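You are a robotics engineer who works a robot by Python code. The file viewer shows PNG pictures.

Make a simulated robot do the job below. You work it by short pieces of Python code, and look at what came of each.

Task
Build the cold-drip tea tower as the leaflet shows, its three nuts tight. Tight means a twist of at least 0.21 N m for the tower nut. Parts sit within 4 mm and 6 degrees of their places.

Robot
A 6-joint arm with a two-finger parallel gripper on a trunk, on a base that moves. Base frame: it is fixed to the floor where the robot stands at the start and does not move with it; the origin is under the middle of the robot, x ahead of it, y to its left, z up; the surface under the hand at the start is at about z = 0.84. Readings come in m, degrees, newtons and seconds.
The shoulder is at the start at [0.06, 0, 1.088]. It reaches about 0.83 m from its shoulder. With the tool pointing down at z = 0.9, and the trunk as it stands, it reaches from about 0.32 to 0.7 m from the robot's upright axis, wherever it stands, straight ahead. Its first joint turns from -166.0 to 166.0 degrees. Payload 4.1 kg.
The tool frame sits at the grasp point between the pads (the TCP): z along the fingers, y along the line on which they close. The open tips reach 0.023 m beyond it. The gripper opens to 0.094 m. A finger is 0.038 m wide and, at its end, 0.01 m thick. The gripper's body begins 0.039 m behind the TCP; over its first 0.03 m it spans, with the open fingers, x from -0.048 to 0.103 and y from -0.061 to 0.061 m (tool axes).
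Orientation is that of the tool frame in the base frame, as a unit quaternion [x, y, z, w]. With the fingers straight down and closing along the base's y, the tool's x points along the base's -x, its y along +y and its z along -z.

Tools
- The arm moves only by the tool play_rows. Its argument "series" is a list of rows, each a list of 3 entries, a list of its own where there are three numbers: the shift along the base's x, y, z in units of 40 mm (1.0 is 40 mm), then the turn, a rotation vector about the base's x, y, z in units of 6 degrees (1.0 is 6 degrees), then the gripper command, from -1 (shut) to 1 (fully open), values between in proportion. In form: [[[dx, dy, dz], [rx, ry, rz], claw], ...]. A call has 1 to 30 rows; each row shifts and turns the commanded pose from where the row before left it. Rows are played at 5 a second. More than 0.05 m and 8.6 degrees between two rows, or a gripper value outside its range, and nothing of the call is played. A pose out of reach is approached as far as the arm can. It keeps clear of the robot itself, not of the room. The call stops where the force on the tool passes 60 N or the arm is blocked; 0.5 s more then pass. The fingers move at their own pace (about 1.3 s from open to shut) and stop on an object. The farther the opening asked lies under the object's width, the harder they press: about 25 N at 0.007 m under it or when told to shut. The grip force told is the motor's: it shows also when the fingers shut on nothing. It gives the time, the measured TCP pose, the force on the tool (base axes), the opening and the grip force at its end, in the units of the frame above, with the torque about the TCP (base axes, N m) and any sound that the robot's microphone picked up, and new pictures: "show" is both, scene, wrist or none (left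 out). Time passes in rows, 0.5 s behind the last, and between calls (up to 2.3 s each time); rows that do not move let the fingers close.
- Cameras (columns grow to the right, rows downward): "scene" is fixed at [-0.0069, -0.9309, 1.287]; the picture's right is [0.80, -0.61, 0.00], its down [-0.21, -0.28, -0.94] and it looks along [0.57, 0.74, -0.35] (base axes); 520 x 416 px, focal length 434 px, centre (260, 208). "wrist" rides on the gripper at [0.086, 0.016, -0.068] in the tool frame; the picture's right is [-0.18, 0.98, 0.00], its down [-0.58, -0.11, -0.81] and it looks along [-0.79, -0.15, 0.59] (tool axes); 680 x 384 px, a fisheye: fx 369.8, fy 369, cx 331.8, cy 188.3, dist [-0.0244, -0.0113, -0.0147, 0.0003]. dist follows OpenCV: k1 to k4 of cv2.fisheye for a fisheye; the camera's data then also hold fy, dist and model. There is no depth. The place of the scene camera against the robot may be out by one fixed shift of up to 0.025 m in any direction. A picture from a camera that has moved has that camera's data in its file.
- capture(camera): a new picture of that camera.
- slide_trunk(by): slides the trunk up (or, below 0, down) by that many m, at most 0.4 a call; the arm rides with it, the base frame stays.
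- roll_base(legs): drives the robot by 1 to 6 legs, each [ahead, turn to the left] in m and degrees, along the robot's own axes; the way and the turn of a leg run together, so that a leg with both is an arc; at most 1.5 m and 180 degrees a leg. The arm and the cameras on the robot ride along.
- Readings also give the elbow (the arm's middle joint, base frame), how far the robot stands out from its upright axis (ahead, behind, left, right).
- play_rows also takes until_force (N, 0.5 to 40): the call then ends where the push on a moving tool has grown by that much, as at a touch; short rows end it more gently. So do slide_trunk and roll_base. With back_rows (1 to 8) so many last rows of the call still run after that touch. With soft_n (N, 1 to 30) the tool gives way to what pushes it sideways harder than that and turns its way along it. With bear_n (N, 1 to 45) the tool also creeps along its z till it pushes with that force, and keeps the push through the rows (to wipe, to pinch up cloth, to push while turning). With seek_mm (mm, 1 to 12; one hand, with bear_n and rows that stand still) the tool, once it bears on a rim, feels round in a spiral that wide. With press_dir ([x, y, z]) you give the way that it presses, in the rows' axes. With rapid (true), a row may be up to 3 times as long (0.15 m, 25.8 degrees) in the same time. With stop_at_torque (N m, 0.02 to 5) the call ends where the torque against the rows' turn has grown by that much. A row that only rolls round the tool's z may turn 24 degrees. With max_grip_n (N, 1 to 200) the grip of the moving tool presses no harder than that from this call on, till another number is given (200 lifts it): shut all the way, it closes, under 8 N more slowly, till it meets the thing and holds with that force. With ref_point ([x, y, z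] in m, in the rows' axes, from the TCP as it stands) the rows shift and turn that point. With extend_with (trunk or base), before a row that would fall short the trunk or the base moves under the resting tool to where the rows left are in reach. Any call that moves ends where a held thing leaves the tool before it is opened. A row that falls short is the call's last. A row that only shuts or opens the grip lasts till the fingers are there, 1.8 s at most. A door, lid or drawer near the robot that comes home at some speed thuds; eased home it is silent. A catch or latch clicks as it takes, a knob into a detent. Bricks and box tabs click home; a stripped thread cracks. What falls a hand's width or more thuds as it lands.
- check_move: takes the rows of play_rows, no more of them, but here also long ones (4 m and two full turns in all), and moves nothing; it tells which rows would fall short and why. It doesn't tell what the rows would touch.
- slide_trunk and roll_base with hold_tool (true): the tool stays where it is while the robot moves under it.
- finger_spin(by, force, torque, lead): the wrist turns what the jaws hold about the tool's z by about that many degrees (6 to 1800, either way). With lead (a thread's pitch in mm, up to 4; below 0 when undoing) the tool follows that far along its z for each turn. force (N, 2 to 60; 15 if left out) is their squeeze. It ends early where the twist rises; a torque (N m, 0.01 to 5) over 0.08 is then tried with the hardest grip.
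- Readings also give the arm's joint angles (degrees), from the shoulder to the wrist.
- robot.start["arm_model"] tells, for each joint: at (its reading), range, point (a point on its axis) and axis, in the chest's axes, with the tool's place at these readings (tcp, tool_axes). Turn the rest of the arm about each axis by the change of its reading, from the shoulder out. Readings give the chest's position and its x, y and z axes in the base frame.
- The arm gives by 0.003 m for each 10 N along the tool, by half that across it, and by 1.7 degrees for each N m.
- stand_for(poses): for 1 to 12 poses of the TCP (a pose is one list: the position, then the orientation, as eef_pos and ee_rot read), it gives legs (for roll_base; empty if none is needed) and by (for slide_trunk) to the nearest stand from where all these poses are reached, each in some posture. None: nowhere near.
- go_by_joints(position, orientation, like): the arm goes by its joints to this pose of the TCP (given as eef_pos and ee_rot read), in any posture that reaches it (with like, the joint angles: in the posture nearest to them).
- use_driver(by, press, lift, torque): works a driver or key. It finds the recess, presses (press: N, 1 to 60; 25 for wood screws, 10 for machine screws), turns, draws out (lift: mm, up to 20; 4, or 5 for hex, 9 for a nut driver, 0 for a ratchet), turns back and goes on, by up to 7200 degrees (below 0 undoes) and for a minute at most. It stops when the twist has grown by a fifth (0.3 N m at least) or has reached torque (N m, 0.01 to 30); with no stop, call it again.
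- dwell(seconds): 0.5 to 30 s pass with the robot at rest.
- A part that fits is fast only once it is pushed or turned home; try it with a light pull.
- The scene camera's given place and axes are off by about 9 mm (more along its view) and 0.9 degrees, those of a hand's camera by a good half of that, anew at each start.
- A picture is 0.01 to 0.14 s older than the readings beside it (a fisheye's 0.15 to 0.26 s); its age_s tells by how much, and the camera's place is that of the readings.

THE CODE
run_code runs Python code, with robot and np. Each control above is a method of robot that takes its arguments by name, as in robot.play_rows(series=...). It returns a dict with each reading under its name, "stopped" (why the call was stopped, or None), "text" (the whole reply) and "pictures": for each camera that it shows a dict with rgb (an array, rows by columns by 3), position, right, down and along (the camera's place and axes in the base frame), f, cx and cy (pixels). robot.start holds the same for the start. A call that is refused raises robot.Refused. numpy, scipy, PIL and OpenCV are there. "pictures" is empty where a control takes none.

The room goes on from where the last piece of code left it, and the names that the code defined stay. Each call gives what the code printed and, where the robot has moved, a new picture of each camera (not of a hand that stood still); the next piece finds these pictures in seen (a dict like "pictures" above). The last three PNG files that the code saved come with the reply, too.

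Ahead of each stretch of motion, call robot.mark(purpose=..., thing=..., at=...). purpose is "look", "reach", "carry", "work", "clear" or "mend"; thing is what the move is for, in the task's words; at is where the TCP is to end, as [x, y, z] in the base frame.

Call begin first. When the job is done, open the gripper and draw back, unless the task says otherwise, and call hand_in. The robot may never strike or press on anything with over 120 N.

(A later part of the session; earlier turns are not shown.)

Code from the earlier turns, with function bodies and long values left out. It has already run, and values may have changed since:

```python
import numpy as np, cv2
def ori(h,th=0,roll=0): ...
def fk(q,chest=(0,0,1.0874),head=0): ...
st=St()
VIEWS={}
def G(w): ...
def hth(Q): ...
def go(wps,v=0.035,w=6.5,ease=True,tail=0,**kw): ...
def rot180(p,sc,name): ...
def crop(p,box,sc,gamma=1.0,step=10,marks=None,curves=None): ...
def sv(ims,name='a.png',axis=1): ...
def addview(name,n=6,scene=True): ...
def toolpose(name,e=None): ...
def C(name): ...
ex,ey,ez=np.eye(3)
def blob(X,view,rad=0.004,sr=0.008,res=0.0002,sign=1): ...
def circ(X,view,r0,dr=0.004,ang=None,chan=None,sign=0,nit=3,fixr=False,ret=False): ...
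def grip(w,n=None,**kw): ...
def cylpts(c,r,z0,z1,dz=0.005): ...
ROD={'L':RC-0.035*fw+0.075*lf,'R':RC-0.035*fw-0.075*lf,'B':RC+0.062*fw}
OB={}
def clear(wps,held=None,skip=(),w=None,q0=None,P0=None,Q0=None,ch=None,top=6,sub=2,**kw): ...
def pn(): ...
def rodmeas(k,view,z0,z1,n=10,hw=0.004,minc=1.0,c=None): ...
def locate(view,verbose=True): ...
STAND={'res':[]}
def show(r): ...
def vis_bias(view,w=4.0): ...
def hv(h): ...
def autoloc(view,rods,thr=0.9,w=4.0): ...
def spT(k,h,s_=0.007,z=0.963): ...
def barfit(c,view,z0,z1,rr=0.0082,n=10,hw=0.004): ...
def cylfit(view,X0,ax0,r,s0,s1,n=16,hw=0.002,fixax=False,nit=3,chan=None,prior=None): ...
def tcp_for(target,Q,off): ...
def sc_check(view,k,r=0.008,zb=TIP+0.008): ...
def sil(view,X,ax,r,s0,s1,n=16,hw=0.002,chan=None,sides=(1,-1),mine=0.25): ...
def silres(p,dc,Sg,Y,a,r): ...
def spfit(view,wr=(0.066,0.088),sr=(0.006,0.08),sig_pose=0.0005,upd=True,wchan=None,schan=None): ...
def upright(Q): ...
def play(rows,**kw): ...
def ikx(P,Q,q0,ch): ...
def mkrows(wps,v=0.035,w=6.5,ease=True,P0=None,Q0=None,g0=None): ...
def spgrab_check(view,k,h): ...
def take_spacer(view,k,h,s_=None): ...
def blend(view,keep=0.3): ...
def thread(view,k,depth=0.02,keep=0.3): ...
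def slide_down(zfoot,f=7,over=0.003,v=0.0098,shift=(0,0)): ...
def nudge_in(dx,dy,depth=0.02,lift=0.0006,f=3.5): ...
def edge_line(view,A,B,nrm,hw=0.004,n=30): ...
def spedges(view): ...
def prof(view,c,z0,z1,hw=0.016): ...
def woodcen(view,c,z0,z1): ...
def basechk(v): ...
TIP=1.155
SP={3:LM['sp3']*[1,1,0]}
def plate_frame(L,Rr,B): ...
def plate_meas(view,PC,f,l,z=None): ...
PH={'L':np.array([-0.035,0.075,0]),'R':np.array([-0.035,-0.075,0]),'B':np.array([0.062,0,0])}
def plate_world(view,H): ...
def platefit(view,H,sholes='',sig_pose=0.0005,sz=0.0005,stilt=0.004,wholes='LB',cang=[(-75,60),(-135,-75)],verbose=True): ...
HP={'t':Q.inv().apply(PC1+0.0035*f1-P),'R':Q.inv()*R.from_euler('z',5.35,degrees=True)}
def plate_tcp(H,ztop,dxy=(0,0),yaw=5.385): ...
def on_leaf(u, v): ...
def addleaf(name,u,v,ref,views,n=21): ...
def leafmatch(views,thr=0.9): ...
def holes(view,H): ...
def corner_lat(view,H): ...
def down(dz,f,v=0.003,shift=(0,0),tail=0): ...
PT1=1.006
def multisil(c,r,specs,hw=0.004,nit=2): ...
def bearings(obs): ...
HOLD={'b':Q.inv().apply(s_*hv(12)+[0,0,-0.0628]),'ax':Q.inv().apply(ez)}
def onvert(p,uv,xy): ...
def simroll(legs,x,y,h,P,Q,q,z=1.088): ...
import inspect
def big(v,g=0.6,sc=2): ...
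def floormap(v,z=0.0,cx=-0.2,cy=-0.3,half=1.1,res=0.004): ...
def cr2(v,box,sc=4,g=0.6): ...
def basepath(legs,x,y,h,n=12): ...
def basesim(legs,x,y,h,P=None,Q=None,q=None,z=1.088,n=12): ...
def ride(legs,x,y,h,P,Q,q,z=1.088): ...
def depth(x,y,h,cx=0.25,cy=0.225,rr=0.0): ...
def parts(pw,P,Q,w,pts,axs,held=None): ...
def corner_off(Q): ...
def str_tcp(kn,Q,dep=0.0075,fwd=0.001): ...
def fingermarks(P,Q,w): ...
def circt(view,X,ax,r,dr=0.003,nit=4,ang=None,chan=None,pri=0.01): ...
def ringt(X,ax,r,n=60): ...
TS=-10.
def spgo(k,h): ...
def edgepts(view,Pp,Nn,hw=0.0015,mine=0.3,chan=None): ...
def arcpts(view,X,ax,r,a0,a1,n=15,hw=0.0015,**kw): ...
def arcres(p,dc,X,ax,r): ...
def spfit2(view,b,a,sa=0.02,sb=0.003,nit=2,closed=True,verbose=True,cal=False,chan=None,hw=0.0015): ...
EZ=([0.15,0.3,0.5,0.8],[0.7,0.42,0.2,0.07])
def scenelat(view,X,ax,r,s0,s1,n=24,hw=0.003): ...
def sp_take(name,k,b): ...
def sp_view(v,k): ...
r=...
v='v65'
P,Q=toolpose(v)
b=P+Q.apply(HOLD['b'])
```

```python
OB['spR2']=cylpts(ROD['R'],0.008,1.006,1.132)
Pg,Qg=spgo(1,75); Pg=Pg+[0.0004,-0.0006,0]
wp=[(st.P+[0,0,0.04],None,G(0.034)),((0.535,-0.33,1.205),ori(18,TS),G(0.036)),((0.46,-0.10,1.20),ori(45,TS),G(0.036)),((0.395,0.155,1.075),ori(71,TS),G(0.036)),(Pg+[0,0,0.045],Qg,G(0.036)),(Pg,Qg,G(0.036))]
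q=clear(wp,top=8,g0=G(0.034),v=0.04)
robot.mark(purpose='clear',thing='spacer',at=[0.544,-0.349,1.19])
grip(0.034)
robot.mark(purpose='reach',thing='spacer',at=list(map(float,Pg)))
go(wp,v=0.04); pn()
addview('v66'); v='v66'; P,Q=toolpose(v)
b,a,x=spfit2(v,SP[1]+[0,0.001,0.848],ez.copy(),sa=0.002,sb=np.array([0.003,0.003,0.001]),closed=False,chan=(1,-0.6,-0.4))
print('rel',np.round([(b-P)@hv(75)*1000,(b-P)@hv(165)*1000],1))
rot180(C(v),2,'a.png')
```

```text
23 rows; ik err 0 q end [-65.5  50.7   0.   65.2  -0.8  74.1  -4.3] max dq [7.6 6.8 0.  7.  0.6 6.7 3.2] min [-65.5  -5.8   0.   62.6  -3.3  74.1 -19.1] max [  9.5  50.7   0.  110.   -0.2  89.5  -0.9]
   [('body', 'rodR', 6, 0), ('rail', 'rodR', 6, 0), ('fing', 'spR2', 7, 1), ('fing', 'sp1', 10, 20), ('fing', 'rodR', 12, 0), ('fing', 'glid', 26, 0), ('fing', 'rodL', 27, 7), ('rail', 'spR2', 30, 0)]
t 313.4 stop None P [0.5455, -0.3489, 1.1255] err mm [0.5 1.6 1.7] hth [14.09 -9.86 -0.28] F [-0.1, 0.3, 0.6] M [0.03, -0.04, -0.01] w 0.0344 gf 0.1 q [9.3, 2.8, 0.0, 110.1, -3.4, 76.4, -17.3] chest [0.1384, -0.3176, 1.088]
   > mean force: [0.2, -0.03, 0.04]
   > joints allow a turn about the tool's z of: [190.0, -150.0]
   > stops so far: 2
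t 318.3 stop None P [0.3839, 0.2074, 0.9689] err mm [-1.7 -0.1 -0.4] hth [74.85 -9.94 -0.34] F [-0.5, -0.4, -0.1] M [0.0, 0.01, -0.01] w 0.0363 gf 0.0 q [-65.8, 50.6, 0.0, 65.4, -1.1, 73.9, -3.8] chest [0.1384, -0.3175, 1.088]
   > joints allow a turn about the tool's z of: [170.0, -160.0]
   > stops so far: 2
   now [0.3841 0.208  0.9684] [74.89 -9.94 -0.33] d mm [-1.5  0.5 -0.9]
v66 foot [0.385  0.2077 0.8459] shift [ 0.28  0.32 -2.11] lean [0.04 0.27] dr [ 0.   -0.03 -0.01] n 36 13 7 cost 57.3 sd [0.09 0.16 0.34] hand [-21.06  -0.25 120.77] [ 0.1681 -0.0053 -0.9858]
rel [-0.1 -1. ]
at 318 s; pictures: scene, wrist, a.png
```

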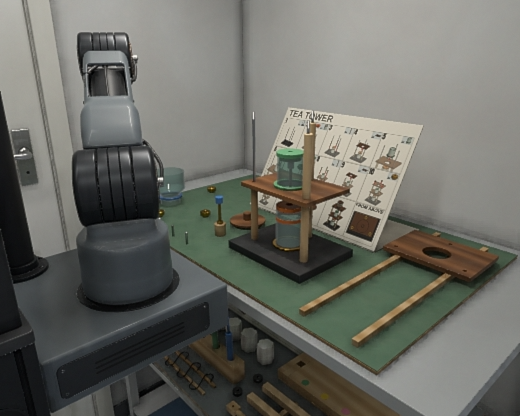

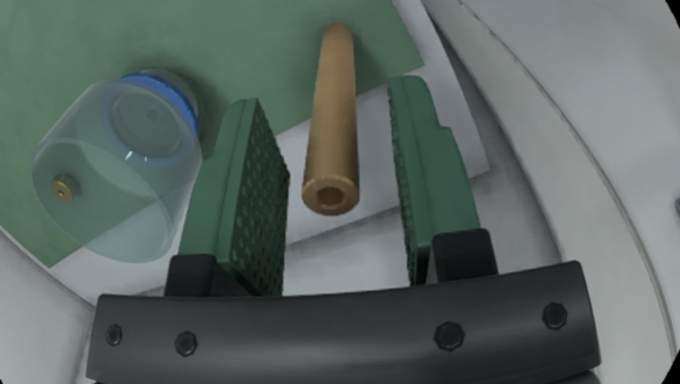

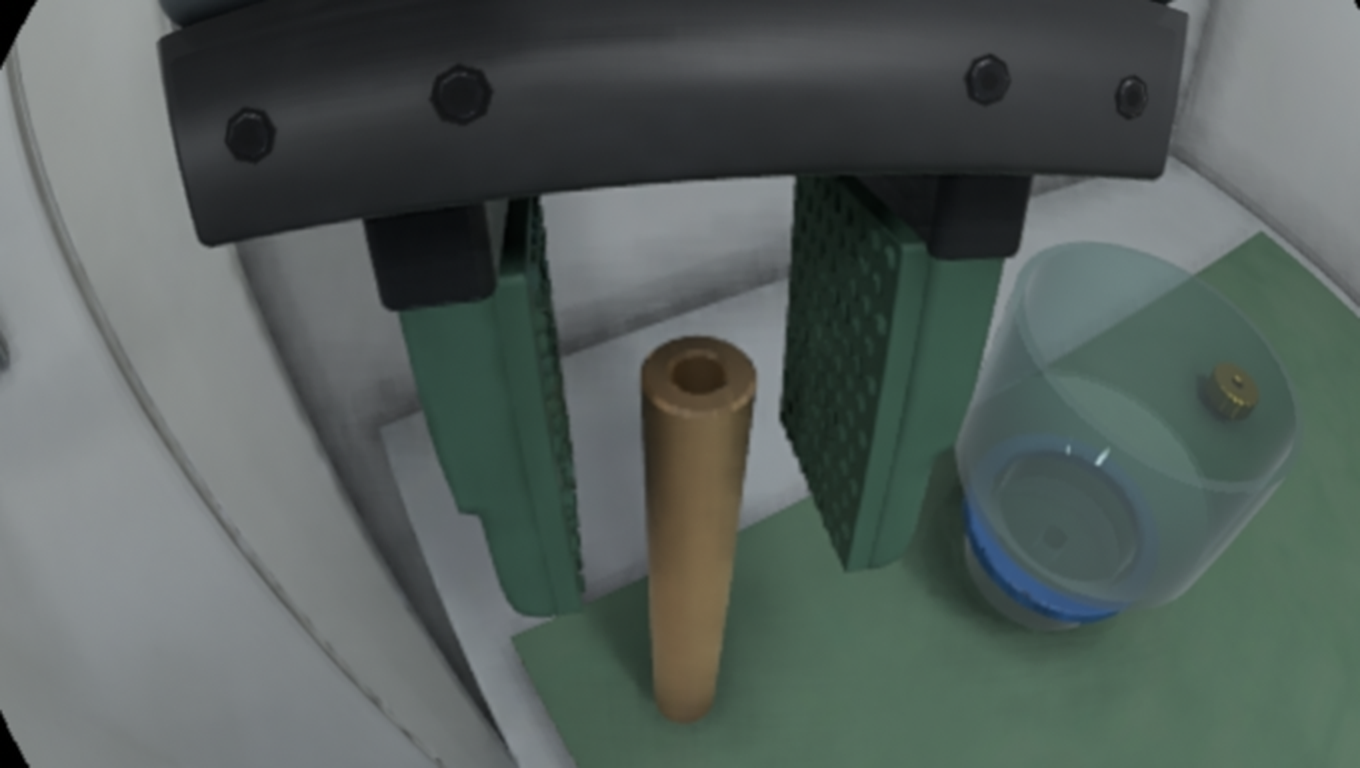

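```python
held=sp_take('g_sp1',1,b)
Qc=upright(ori(6,TS)); Pc=tcp_for(ROD['L']+[0.0008,-0.0013,TIP+0.0045],Qc,HOLD['b']); print(Pc,hth(Qc))
wp=[(st.P+[0,0,0.042],None),((0.405,0.15,1.135),ori(64,TS)),((0.46,-0.01,1.265),ori(36,TS)),((Pc[0]-0.012,Pc[1]+0.03,1.297),ori(10,TS)),(Pc,Qc)]
clear(wp,held=held,w=0.016,top=6,v=0.04)
robot.mark(purpose='carry',thing='spacer',at=[float(Pc[0]),float(Pc[1]),1.127])
go(wp,v=0.04,ease=EZ,tail=2); pn()
b0,b=sp_view('v67','L')
```

```text
t 319.3 stop None P [0.3839, 0.2077, 0.9693] err mm [-1.7  0.2  0. ] hth [74.94 -9.94 -0.33] F [0.1, 0.4, 0.4] M [0.0, 0.03, 0.01] w 0.0144 gf 25.1 q [-65.8, 50.6, 0.0, 65.3, -1.1, 74.0, -3.8] chest [0.1383, -0.3175, 1.088]
   > mean force: [0.01, -0.16, -0.05]
   > joints allow a turn about the tool's z of: [170.0, -160.0]
   > stops so far: 2
g_sp1 foot [0.3854 0.2089 0.8443] shift [ 0.37  1.17 -1.55] lean [-0.57 -0.14] dr [ 0.15 -0.05 -0.01] n 42 13 7 cost 133.8 sd [0.1  0.21 0.46] hand [-22.41  -0.39 122.61] [ 0.1776  0.0032 -0.9841]
[ 0.5292 -0.2011  1.2841] [  6.   -10.23   0.19]
19 rows; ik err 0 q end [-12.6   1.9   0.   84.2   2.3 104.   11.8] max dq [6.3 4.9 0.  2.2 0.5 4.3 2.9] min [-65.5   1.9   0.   62.2  -0.8  74.1  -4.3] max [-12.6  50.6   0.   84.2   2.4 105.9  13.9]
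   [('held', 'rodL', 1, 19), ('fing', 'bowl', 53, 0), ('held', 'bowl', 60, 4), ('body', 'bowl', 65, 0), ('rail', 'bowl', 77, 0), ('held', 'nut3', 88, 0)]
t 323.8 stop None P [0.5291, -0.1978, 1.2833] err mm [-0.1  3.3 -0.8] hth [  6.23 -10.12  -0.14] F [-0.2, -0.6, -0.7] M [-0.01, -0.01, 0.02] w 0.0144 gf 24.7 q [-13.1, 1.7, 0.0, 84.3, 2.0, 103.9, 12.2] chest [0.1384, -0.3176, 1.088]
   > mean force: [-0.07, 0.25, -0.32]
   > joints allow a turn about the tool's z of: [160.0, -180.0]
   > stops so far: 2
   now [ 0.5284 -0.1986  1.2838] [  6.18 -10.1   -0.13] d mm [-0.8  2.5 -0.4]
L v67 3 off [-0.2 -0.2 -0.1] w 6.1
v67 n 25 1 P [ 0.5285 -0.1984  1.2833] [  6.17 -10.14  -0.09] e [ 0.1  0.  -0.3] [ 0.04  0.04 -0.01] sd [0.4 0.3 0.3] cost 4.7 vs cmd [-0.6  2.7 -0.9]
   bias [ 0.3  0.3 -0.5]
v67 foot [ 0.5286 -0.1989  1.1587] shift [-0.47 -0.04  0.04] lean [0.65 0.15] dr [ 0.15 -0.21 -0.01] n 42 13 7 cost 158.9 sd [0.23 0.04 0.44] hand [-21.94  -0.38 122.66] [ 0.1646 -0.0001 -0.9864]
off: held [0.42 0.8 ] fit [-0.05  0.76] scene resid (0.67, -0.32)
at 324 s; pictures: scene, wrist, b.png
```

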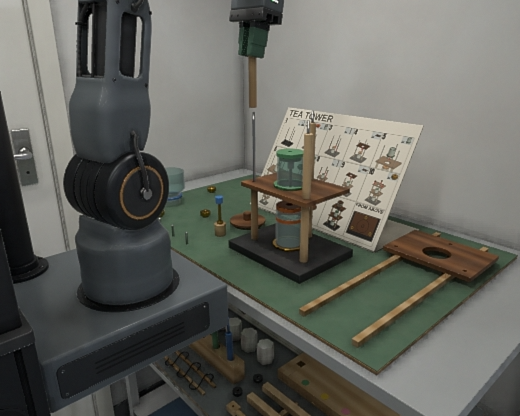

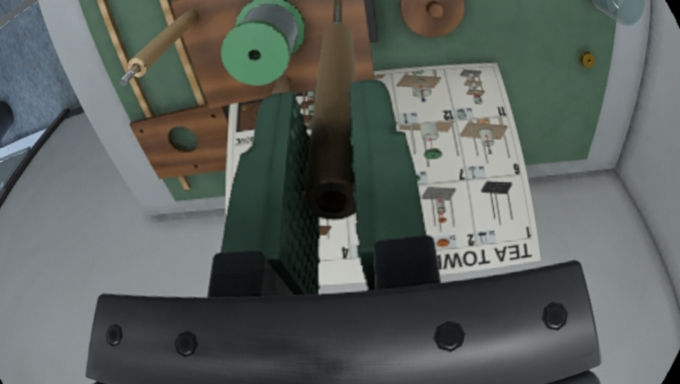

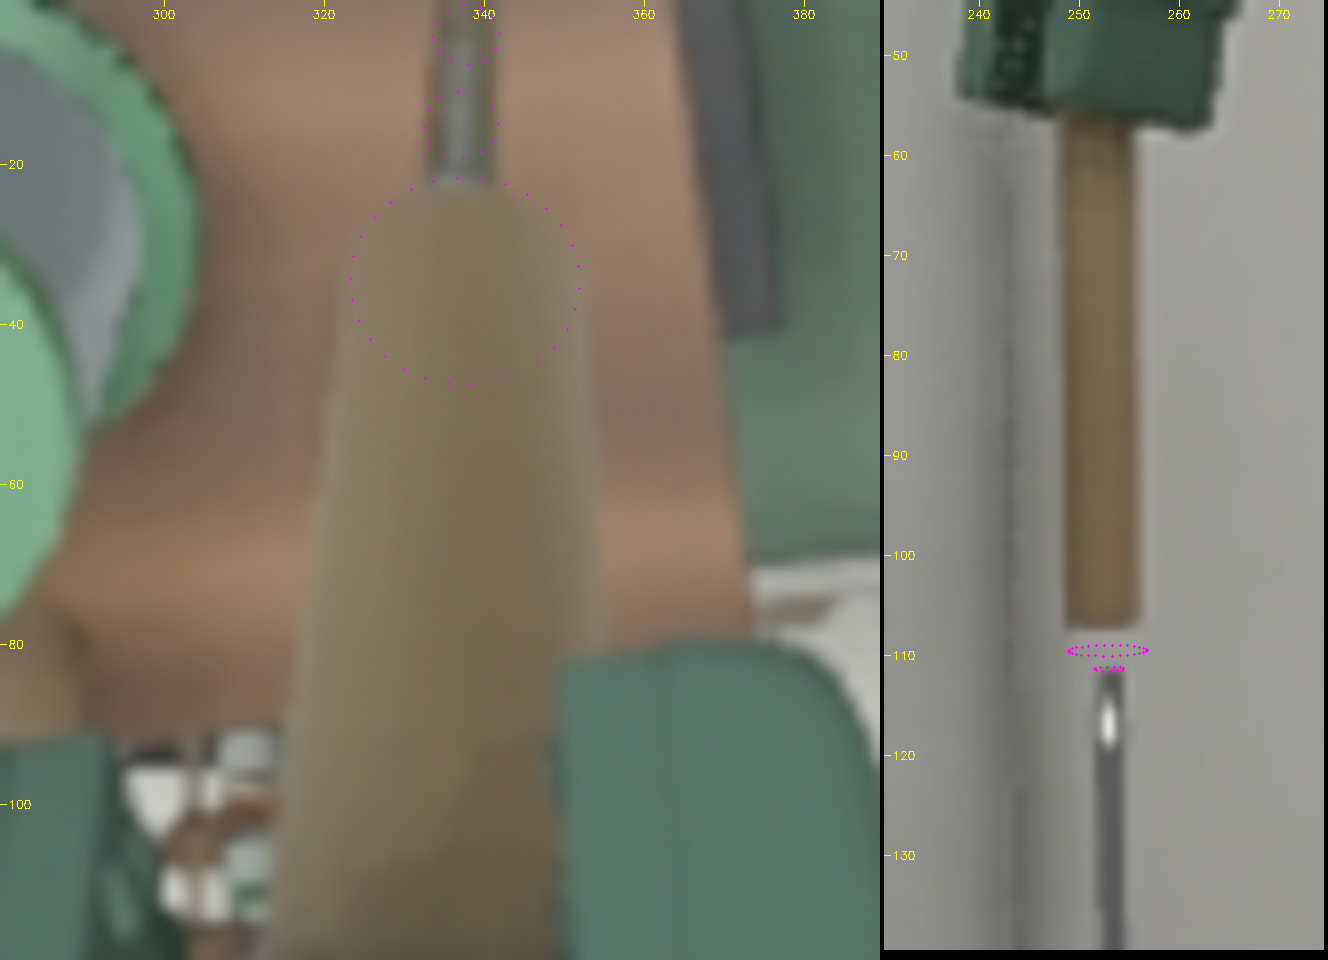

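```python
HOLD['b']=np.array([-0.0206,-0.0003,0.1193]); HOLD['ax']=np.array([0.1726,0.001,-0.985])
P,Q=toolpose('v67'); b0=P+Q.apply(HOLD['b']); print(b0,np.round((b0-ROD['L'])[:2]*1000,2),scenelat('v67',b0,Q.apply(HOLD['ax']),0.008,0.008,0.07))
r=down(0.030,3.5,v=0.003,shift=(0.0004,-0.0007))
if not r['stopped']:
    r=slide_down(PT1,f=7)
addview('v68',n=6); v='v68'; autoloc(v,[],w=2); P,Q=toolpose(v); b=P+Q.apply(HOLD['b']); print(b,'off',np.round((b-ROD['L'])[:2]*1000,2))
rot180(C(v),2,'a.png')
```

```text
[ 0.5279 -0.1989  1.1622] [-0.78  0.77] (-0.1, -0.34)
t 326.2 stop stopped in row 10: the force on the tool changed by as much as was asked; the commanded pose now lies on the row's line, as far along as the tool got P [0.5288, -0.2007, 1.2607] err mm [-0.8  1.1  6.6] hth [  6.23 -10.12  -0.14] F [0.4, -0.8, 1.2] M [0.0, 0.0, -0.05] w 0.0144 gf 24.8 q [-12.9, 1.0, 0.0, 89.0, 1.9, 99.9, 11.9] chest [0.1383, -0.3176, 1.0879]
   > joints allow a turn about the tool's z of: [160.0, -180.0]
   > stops so far: 2
   > stopped in row 10: the force on the tool changed by as much as was asked; the commanded pose now lies on the row's line, as far along as the tool got
   now [ 0.5283 -0.2004  1.2608] [  6.15 -10.1   -0.15] d mm [-1.3  1.4  0. ]
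v68 n 19 0 P [ 0.5285 -0.1998  1.2608] [  6.15 -10.1   -0.08] e [ 0.2  0.3 -0. ] [ 0.07  0.01 -0.01] sd [0.4 0.4 0.4] cost 3.1 vs cmd [-1.1  1.9 -0. ]
   bias [ 0.3  0.3 -0.5]
[ 0.5279 -0.2004  1.1398] off [-0.79 -0.66]
at 326 s; pictures: scene, wrist, a.png
```

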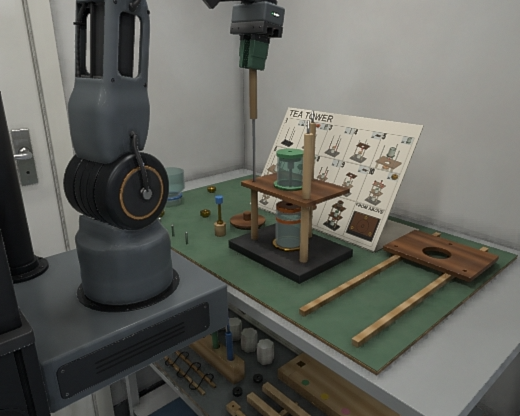

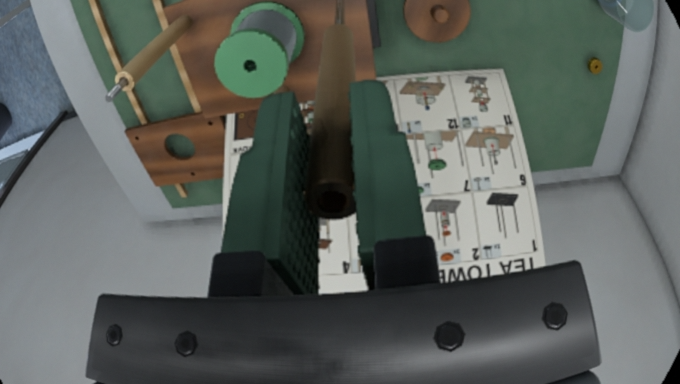

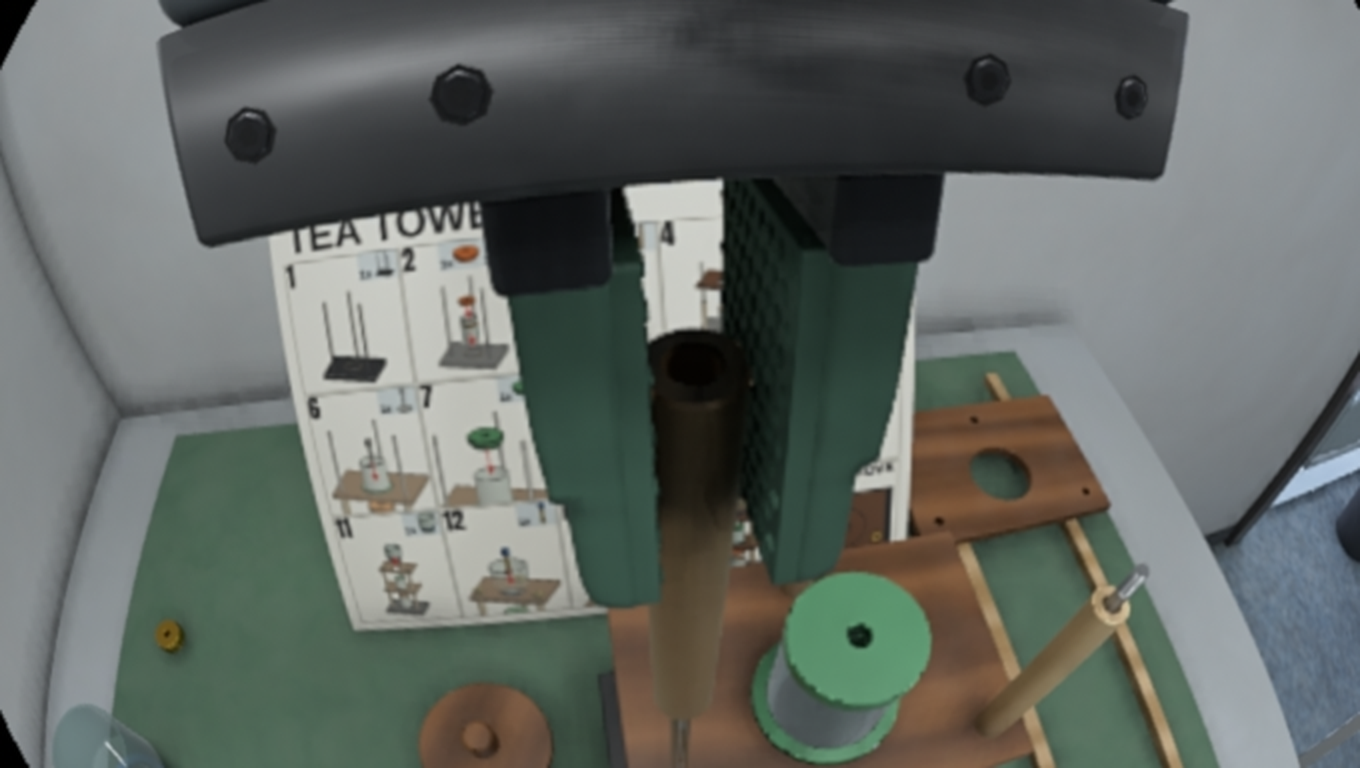

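```python
rodmeas('L','v68',1.02,1.11); P,Q=locate('v68'); b=P+Q.apply(HOLD['b']); off=(b-ROD['L'])[:2]; print(off*1000,scenelat('v68',b,Q.apply(HOLD['ax']),0.008,0.008,0.07))
r=nudge_in(-0.8*off[0],-0.8*off[1],depth=0.012,lift=0.0005,f=4)
if not r['stopped']:
    r=slide_down(PT1,f=7)
addview('v69',n=6); v='v69'; autoloc(v,[],w=2); P,Q=toolpose(v); b=P+Q.apply(HOLD['b']); print(b,'off',np.round((b-ROD['L'])[:2]*1000,2))
rot180(C(v),2,'a.png')
```

```text
L v68 5 off [0.  0.1 0.1 0.1 0. ] w 6.0
v68 n 19 1 P [ 0.5285 -0.1999  1.2608] [  6.15 -10.1   -0.08] e [ 0.2  0.3 -0. ] [ 0.07  0.01 -0.  ] sd [0.4 0.2 0.4] cost 3.1 vs cmd [-1.1  1.9 -0. ]
[-0.7936 -0.7045] (-0.21, -0.39)
t 327.8 stop None P [0.5306, -0.1999, 1.2498] err mm [0.4 1.3 1. ] hth [  6.23 -10.12  -0.14] F [-0.4, -0.1, -0.5] M [-0.02, 0.0, 0.03] w 0.0144 gf 25.1 q [-12.9, 1.2, 0.0, 90.7, 2.0, 98.0, 11.8] chest [0.1384, -0.3176, 1.088]
   > joints allow a turn about the tool's z of: [160.0, -180.0]
   > stops so far: 2
   now [ 0.5302 -0.1994  1.2497] [  6.17 -10.11  -0.09] d mm [0.  1.7 0.9]
t 333.3 stop None P [0.5291, -0.2014, 1.1248] err mm [-1.1 -0.2  0.7] hth [  6.22 -10.23  -0.13] F [-1.4, 0.7, 4.8] M [-0.06, 0.07, -0.04] w 0.0144 gf 24.9 q [-12.9, 3.7, 0.0, 109.1, 2.0, 77.2, 11.1] chest [0.1381, -0.3177, 1.0881]
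   > joints allow a turn about the tool's z of: [160.0, -180.0]
   > stops so far: 2
   now [ 0.5296 -0.2     1.1253] [  6.16 -10.2   -0.12] d mm [-0.6  1.2  1.2]
foot [ 0.5288 -0.2006  1.0042]
v69 n 11 0 P [ 0.5294 -0.1997  1.1256] [  6.17 -10.2   -0.08] e [-0.1  0.1  0.4] [0.04 0.   0.01] sd [0.4 0.4 0.4] cost 3.7 vs cmd [-0.9  1.5  1.5]
   bias [ 0.3  0.3 -0.5]
[ 0.5286 -0.2002  1.0045] off [-0.11 -0.49]
at 333 s; pictures: scene, wrist, a.png
```

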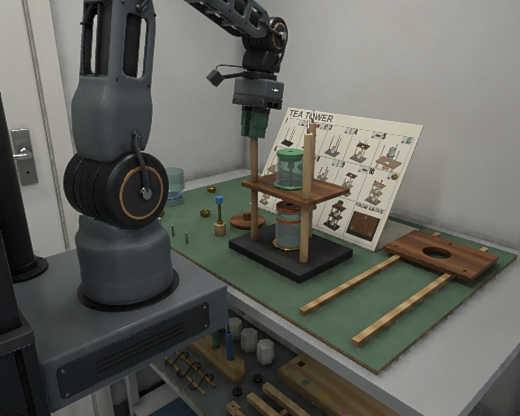

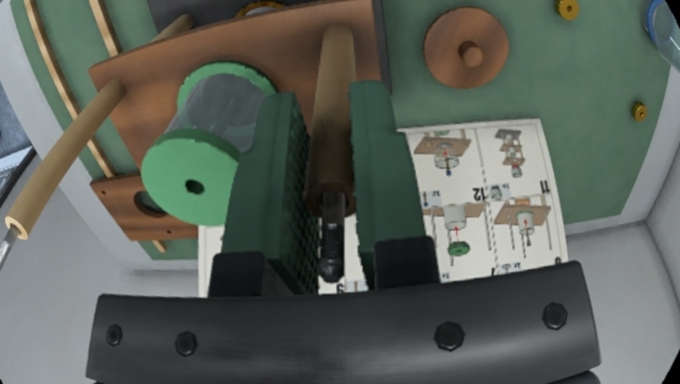

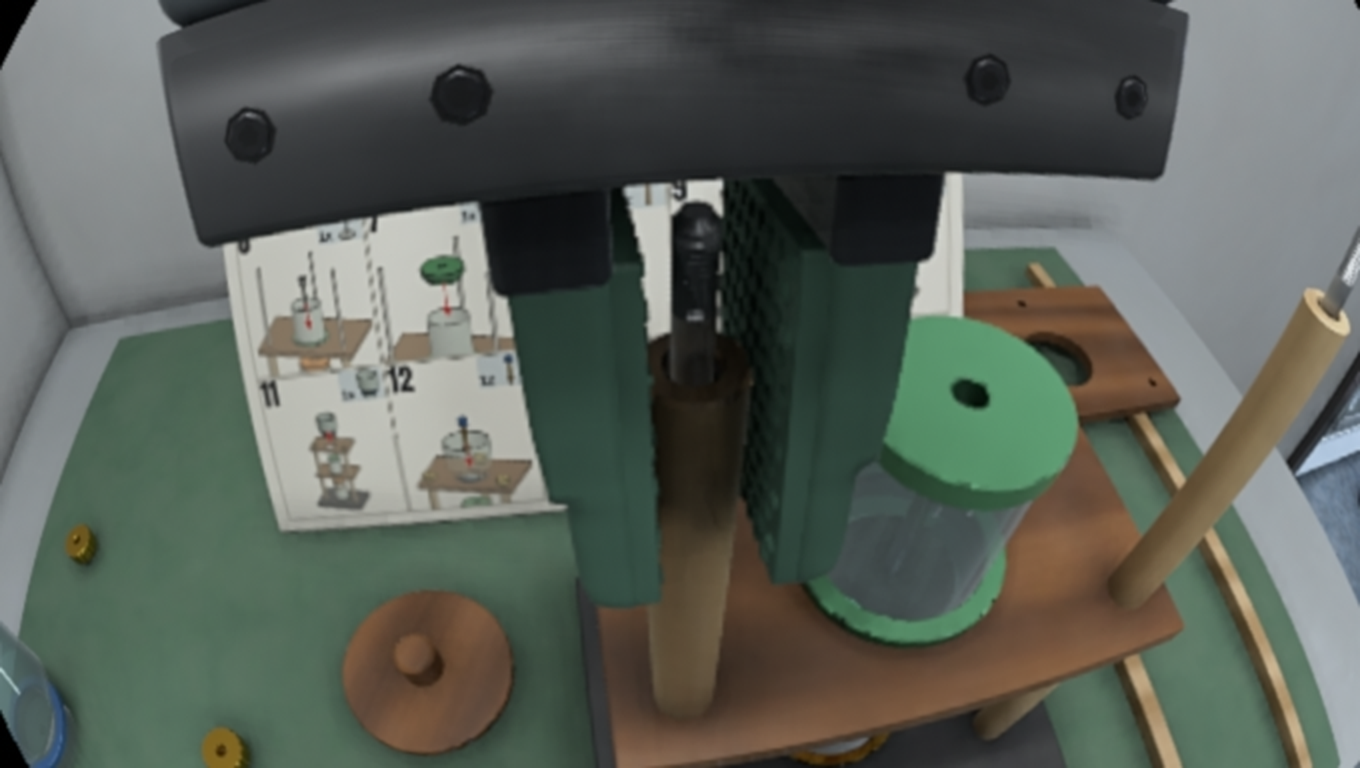

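```python
OB['spL2']=cylpts(ROD['L'],0.008,1.006,1.132)
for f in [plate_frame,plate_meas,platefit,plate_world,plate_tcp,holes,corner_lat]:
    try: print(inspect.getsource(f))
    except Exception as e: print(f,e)
print(PH,HP)
for v in ('v30','v31','g_pl1','v32','v33','v34','v35','v36','v37'): print(v,toolpose(v)[0],hth(toolpose(v)[1]),VIEWS[v]['gw'],VIEWS[v]['Pc'])
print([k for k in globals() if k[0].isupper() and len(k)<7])
```

```text
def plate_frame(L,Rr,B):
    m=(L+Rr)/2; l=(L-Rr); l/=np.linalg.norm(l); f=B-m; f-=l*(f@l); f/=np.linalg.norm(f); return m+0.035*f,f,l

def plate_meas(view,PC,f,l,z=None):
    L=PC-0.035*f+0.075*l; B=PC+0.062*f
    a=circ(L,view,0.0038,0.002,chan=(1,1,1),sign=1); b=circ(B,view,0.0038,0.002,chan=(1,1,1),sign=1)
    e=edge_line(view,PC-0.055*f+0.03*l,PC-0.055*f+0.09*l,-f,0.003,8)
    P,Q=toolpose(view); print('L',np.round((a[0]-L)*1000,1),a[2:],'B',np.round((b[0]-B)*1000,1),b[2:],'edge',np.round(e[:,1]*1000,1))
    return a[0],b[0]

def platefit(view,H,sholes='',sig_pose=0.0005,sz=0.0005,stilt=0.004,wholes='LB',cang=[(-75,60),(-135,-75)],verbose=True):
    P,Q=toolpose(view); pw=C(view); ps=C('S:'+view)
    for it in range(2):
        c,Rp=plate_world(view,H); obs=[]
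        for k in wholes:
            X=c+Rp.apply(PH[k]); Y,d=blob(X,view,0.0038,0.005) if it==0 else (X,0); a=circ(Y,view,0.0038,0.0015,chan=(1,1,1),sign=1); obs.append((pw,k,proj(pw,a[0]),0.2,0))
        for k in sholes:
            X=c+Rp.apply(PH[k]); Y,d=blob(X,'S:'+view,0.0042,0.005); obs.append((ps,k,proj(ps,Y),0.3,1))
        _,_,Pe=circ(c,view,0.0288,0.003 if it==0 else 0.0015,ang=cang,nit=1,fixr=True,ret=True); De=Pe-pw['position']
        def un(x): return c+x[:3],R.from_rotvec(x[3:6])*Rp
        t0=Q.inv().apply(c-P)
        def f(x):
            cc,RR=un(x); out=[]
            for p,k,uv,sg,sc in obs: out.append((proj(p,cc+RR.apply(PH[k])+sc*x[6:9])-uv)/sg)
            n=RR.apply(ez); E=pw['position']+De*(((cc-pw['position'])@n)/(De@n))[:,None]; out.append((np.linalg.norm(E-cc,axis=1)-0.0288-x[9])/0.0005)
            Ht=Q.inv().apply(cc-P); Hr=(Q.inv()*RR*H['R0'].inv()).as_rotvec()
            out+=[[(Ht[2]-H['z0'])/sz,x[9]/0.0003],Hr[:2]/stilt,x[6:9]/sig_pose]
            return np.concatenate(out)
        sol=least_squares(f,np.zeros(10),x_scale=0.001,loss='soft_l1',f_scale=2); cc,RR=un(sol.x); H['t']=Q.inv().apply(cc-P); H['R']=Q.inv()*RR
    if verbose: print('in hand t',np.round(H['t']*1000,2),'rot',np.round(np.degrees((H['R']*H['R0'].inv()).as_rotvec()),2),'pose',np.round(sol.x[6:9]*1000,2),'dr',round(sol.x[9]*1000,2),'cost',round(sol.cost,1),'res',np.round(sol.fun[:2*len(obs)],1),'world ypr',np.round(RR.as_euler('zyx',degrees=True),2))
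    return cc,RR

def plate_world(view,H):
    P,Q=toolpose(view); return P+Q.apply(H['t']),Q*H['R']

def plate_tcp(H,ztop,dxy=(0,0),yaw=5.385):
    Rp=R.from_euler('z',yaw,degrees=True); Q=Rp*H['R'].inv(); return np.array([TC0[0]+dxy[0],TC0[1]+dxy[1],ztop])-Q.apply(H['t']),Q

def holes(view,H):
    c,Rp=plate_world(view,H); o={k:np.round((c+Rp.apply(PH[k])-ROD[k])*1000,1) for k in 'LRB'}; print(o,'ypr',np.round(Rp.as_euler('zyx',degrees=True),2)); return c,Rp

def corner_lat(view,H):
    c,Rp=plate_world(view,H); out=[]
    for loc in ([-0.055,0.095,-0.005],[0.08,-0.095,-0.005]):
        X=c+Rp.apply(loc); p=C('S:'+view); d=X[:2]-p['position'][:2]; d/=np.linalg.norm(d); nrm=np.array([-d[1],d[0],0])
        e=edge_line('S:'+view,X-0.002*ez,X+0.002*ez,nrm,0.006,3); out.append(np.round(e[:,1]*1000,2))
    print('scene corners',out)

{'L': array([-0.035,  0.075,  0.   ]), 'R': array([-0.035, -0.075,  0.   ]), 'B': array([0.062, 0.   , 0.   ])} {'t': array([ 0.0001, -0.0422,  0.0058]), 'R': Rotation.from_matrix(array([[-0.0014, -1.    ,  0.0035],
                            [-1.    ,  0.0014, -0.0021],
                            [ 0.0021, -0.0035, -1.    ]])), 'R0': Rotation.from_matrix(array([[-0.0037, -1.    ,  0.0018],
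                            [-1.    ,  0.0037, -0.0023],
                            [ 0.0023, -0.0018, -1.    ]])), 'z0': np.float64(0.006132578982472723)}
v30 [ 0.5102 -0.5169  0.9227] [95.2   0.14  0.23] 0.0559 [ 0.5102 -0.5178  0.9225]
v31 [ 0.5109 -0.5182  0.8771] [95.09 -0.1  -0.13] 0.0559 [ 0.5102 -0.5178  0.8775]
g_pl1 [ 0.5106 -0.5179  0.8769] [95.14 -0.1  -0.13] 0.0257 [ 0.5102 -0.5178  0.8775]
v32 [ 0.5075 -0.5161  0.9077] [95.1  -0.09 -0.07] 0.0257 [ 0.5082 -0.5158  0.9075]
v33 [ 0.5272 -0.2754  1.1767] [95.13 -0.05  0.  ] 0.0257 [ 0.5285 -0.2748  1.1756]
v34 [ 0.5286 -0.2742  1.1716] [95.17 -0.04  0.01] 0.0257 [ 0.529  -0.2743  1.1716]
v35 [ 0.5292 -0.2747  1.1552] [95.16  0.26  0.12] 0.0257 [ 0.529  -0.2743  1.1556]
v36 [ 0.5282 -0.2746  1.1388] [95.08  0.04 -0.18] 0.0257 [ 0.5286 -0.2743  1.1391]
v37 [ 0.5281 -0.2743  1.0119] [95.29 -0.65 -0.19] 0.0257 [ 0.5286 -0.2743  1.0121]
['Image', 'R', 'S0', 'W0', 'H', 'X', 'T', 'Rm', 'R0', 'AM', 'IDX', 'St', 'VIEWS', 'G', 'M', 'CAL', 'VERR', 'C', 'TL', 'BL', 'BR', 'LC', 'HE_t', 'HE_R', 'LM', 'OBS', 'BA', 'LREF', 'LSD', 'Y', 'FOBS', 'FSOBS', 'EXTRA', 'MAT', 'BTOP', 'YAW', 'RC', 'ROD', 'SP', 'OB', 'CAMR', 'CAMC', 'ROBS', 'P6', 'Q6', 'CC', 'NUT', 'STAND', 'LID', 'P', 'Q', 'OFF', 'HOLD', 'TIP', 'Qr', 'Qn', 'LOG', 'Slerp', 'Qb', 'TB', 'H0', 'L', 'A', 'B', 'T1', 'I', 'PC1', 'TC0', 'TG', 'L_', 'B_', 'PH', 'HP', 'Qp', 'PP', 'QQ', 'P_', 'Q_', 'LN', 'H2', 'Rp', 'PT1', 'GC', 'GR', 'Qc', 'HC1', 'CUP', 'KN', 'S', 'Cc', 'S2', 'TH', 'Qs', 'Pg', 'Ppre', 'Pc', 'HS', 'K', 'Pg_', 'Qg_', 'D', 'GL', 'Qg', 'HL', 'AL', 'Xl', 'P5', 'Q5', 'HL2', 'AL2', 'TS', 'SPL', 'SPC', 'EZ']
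at 333 s; pictures: none, as the robot has not moved
```

```python
PC2=np.array([0.791,-0.490,0.8709]); f2_,l2_=hv(5.3),hv(95.3); res=[]
for v in ('v59','v60','v61','v68','v42'):
    pts={}
    for k in 'LRB':
        X=PC2+PH[k][0]*f2_+PH[k][1]*l2_
        try: pts[k]=blob(X,v,0.0038,0.007)[0]
        except Exception as e: pts[k]=X*np.nan
    c,f_,l_=plate_frame(pts['L'],pts['R'],pts['B']); res.append(c); print(v,c,round(np.degrees(np.arctan2(f_[1],f_[0])),2),round(np.linalg.norm(pts['L']-pts['R']),4),circ(c,v,0.0288,0.003,ang=[(-70,70)],fixr=True)[0])
sv([big('v31',0.8),big('v32',0.8)],'a.png',0)
```

```text
v59 [ 0.7916 -0.4896  0.8709] 5.44 0.1497 [ 0.7922 -0.4893  0.8709]
v60 [ 0.792  -0.4895  0.8709] 5.5 0.1497 [ 0.7917 -0.4894  0.8709]
v61 [ 0.7919 -0.4901  0.8709] 5.47 0.1499 [ 0.7918 -0.4895  0.8709]
v68 [ 0.7918 -0.4901  0.8709] 5.48 0.1498 [ 0.7925 -0.489   0.8709]
v42 [ 0.792  -0.4894  0.8709] 5.53 0.15 [ 0.7925 -0.4895  0.8709]
at 333 s; pictures: a.png
```

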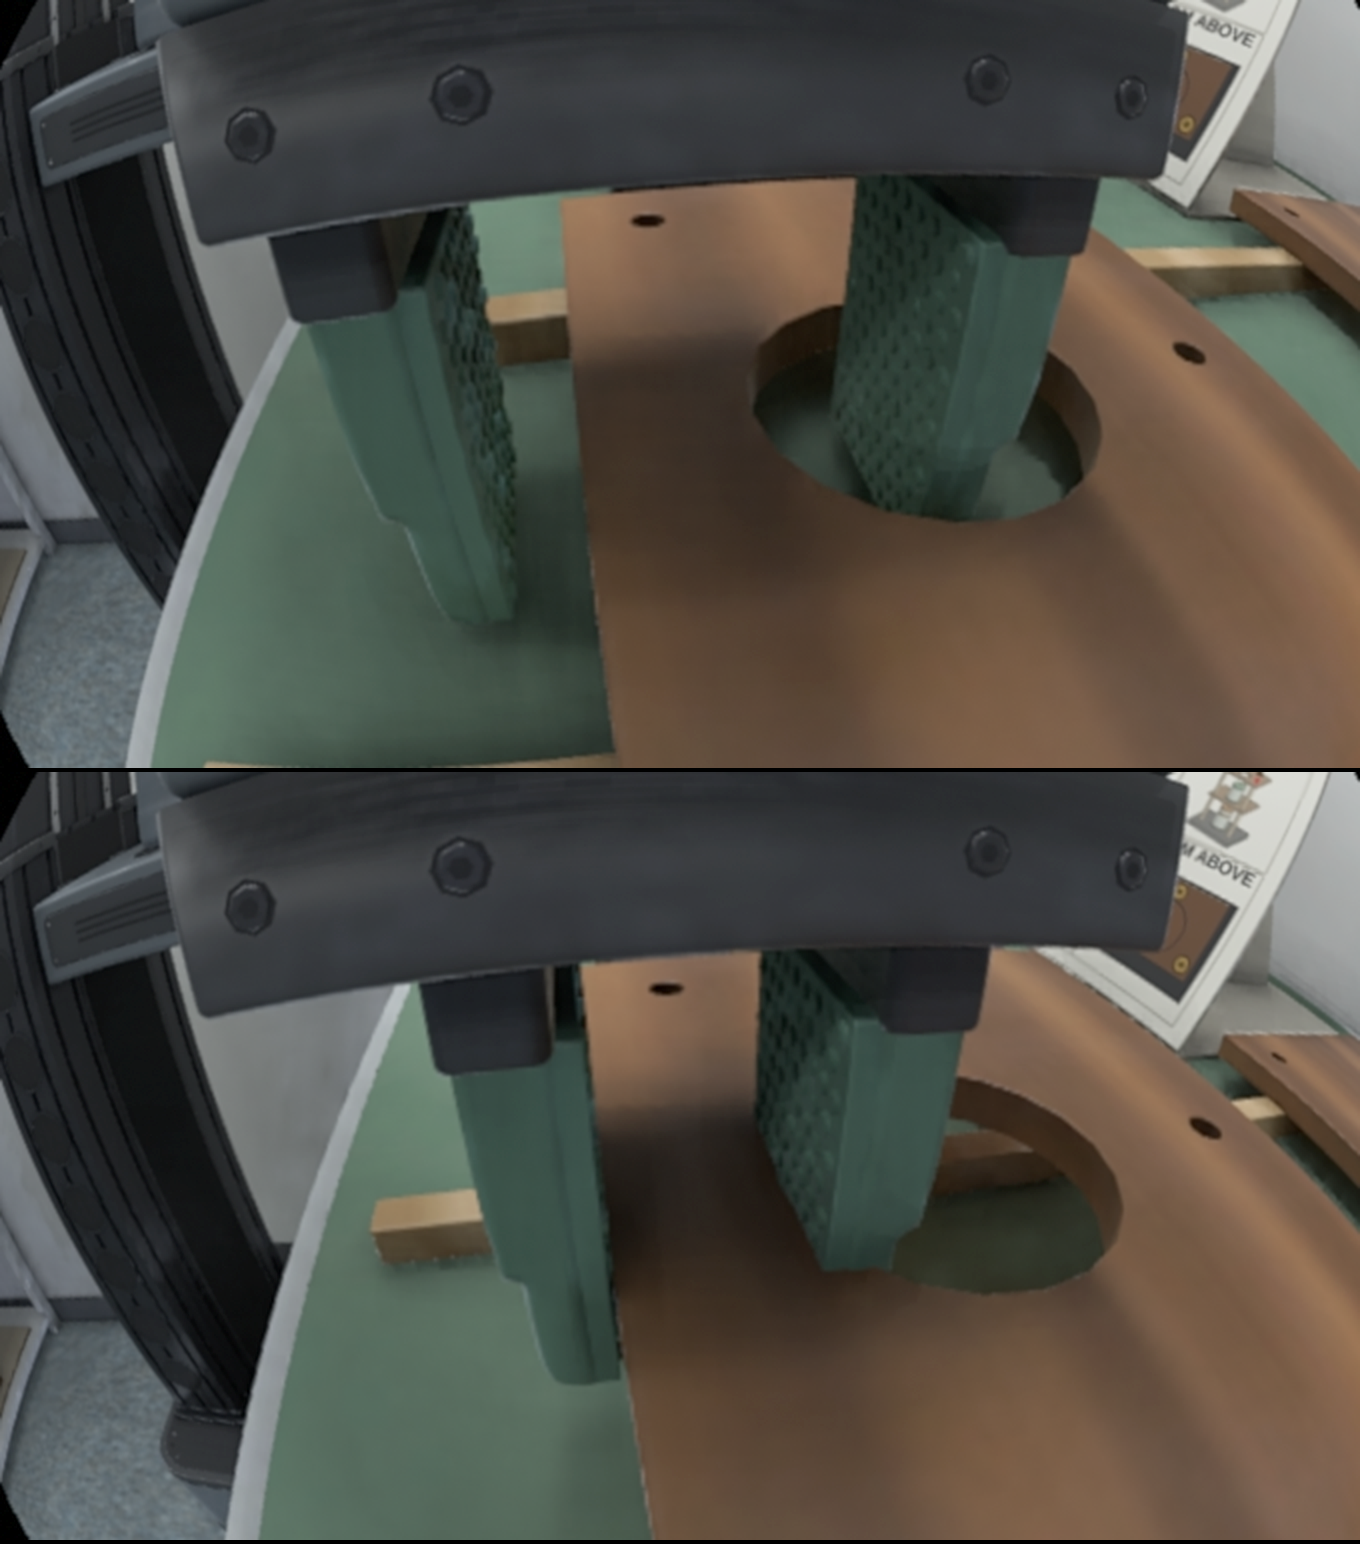

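```python
PC2=np.array([0.7919,-0.4897,0.8709]); Y2=5.48; f2_,l2_=hv(Y2),hv(90+Y2)
Qg=ori(90+Y2,0); Pg=np.r_[(PC2-0.0412*f2_)[:2],0.8775]; print(Pg)
wp=[(st.P+[0,0,0.04],None,G(0.034)),((0.535,-0.215,1.208),ori(12,-8),G(0.04)),((0.61,-0.37,1.215),ori(48,-4),G(0.05)),((0.725,-0.485,1.06),ori(86,0),G(0.056)),(Pg+[0,0,0.045],Qg,G(0.056))]
q=clear(wp,top=10,g0=G(0.034),v=0.04)
q=clear([(Pg,Qg)],P0=wp[-1][0],Q0=Qg,q0=q,g0=G(0.056),top=6,skip=('plate2',))
A_=OB['leaflet']; s_=(A_[:,:2]-PC2[:2])@l2_[:2]; print('leaflet nearest side offset',s_.min())
cs=[PC2+a*f2_+b*l2_ for a,b in ((-0.055,0.095),(0.08,0.095))]
e_=A_[s_<s_.min()+0.003][:,:3]
sv([crop(C('v59'),(120,0,300,190),5,0.8,20,marks=cs,curves=[e_]),crop(C('v42'),(400,0,600,250),4,0.8,20,marks=cs,curves=[e_])],'a.png')
p=C('S:v63'); print(fk(VIEWS['v63']['q'],*VIEWS['v63']['ch'])[2][3])
pts,axs=fk(VIEWS['v44']['q'],*VIEWS['v44']['ch'])[2:]; a3=axs[3]/np.linalg.norm(axs[3])
def ringa(X,ax,r,n=50):
    e1=np.cross(ez,ax); e1/=np.linalg.norm(e1); e2=np.cross(ax,e1); a=np.linspace(0,2*np.pi,n,endpoint=False); return np.array(X)+r*(np.outer(np.cos(a),e1)+np.outer(np.sin(a),e2))
sv([crop(C('S:v44'),(200,100,500,260),4,0.7,20,curves=[ringa(pts[3]+s*0.05*a3,a3,0.048) for s in(1,-1)]+[np.linspace(pts[3],pts[5],30)-[0,0,0.04]])],'b.png')
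```

```text
[ 0.7509 -0.4936  0.8775]
21 rows; ik err 0 q end [  23.    54.2    0.    66.7   -0.    59.1 -113.6] max dq [ 4.8  5.9  0.   5.5  1.2  6.  11.1] min [ -12.5    0.2    0.    66.7   -3.3   59.1 -113.6] max [ 23.1  54.2   0.  109.3   2.2  88.9  10.9]
   [('rail', 'rodL', 6, 0), ('body', 'rodL', 6, 0), ('fing', 'spL2', 8, 0), ('fing', 'rodL', 12, 0), ('fing', 'glid', 23, 0), ('fing', 'plate2', 29, 21), ('rail', 'spL2', 30, 0), ('body', 'spL2', 30, 0), ('fing', 'cup', 32, 0), ('fing', 'rodR', 41, 8)]
6 rows; ik err 0 q end [  23.    58.8    0.    66.4   -0.    54.8 -113.6] max dq [0.  1.5 0.  0.2 0.  1.3 0. ] min [  23.    54.2    0.    66.4   -0.    54.8 -113.6] max [  23.    58.8    0.    66.8   -0.    59.1 -113.6]
   [('elbow', 'rodR', 21, 6), ('fore2', 'rodR', 38, 6), ('elbow', 'spR2', 38, 6), ('fore2', 'spR2', 49, 6), ('fore', 'rodR', 52, 6), ('upper', 'rodR', 52, 6)]
leaflet nearest side offset 0.10498995637105676
[ 0.2382 -0.3154  1.3998]
at 333 s; pictures: a.png, b.png
```

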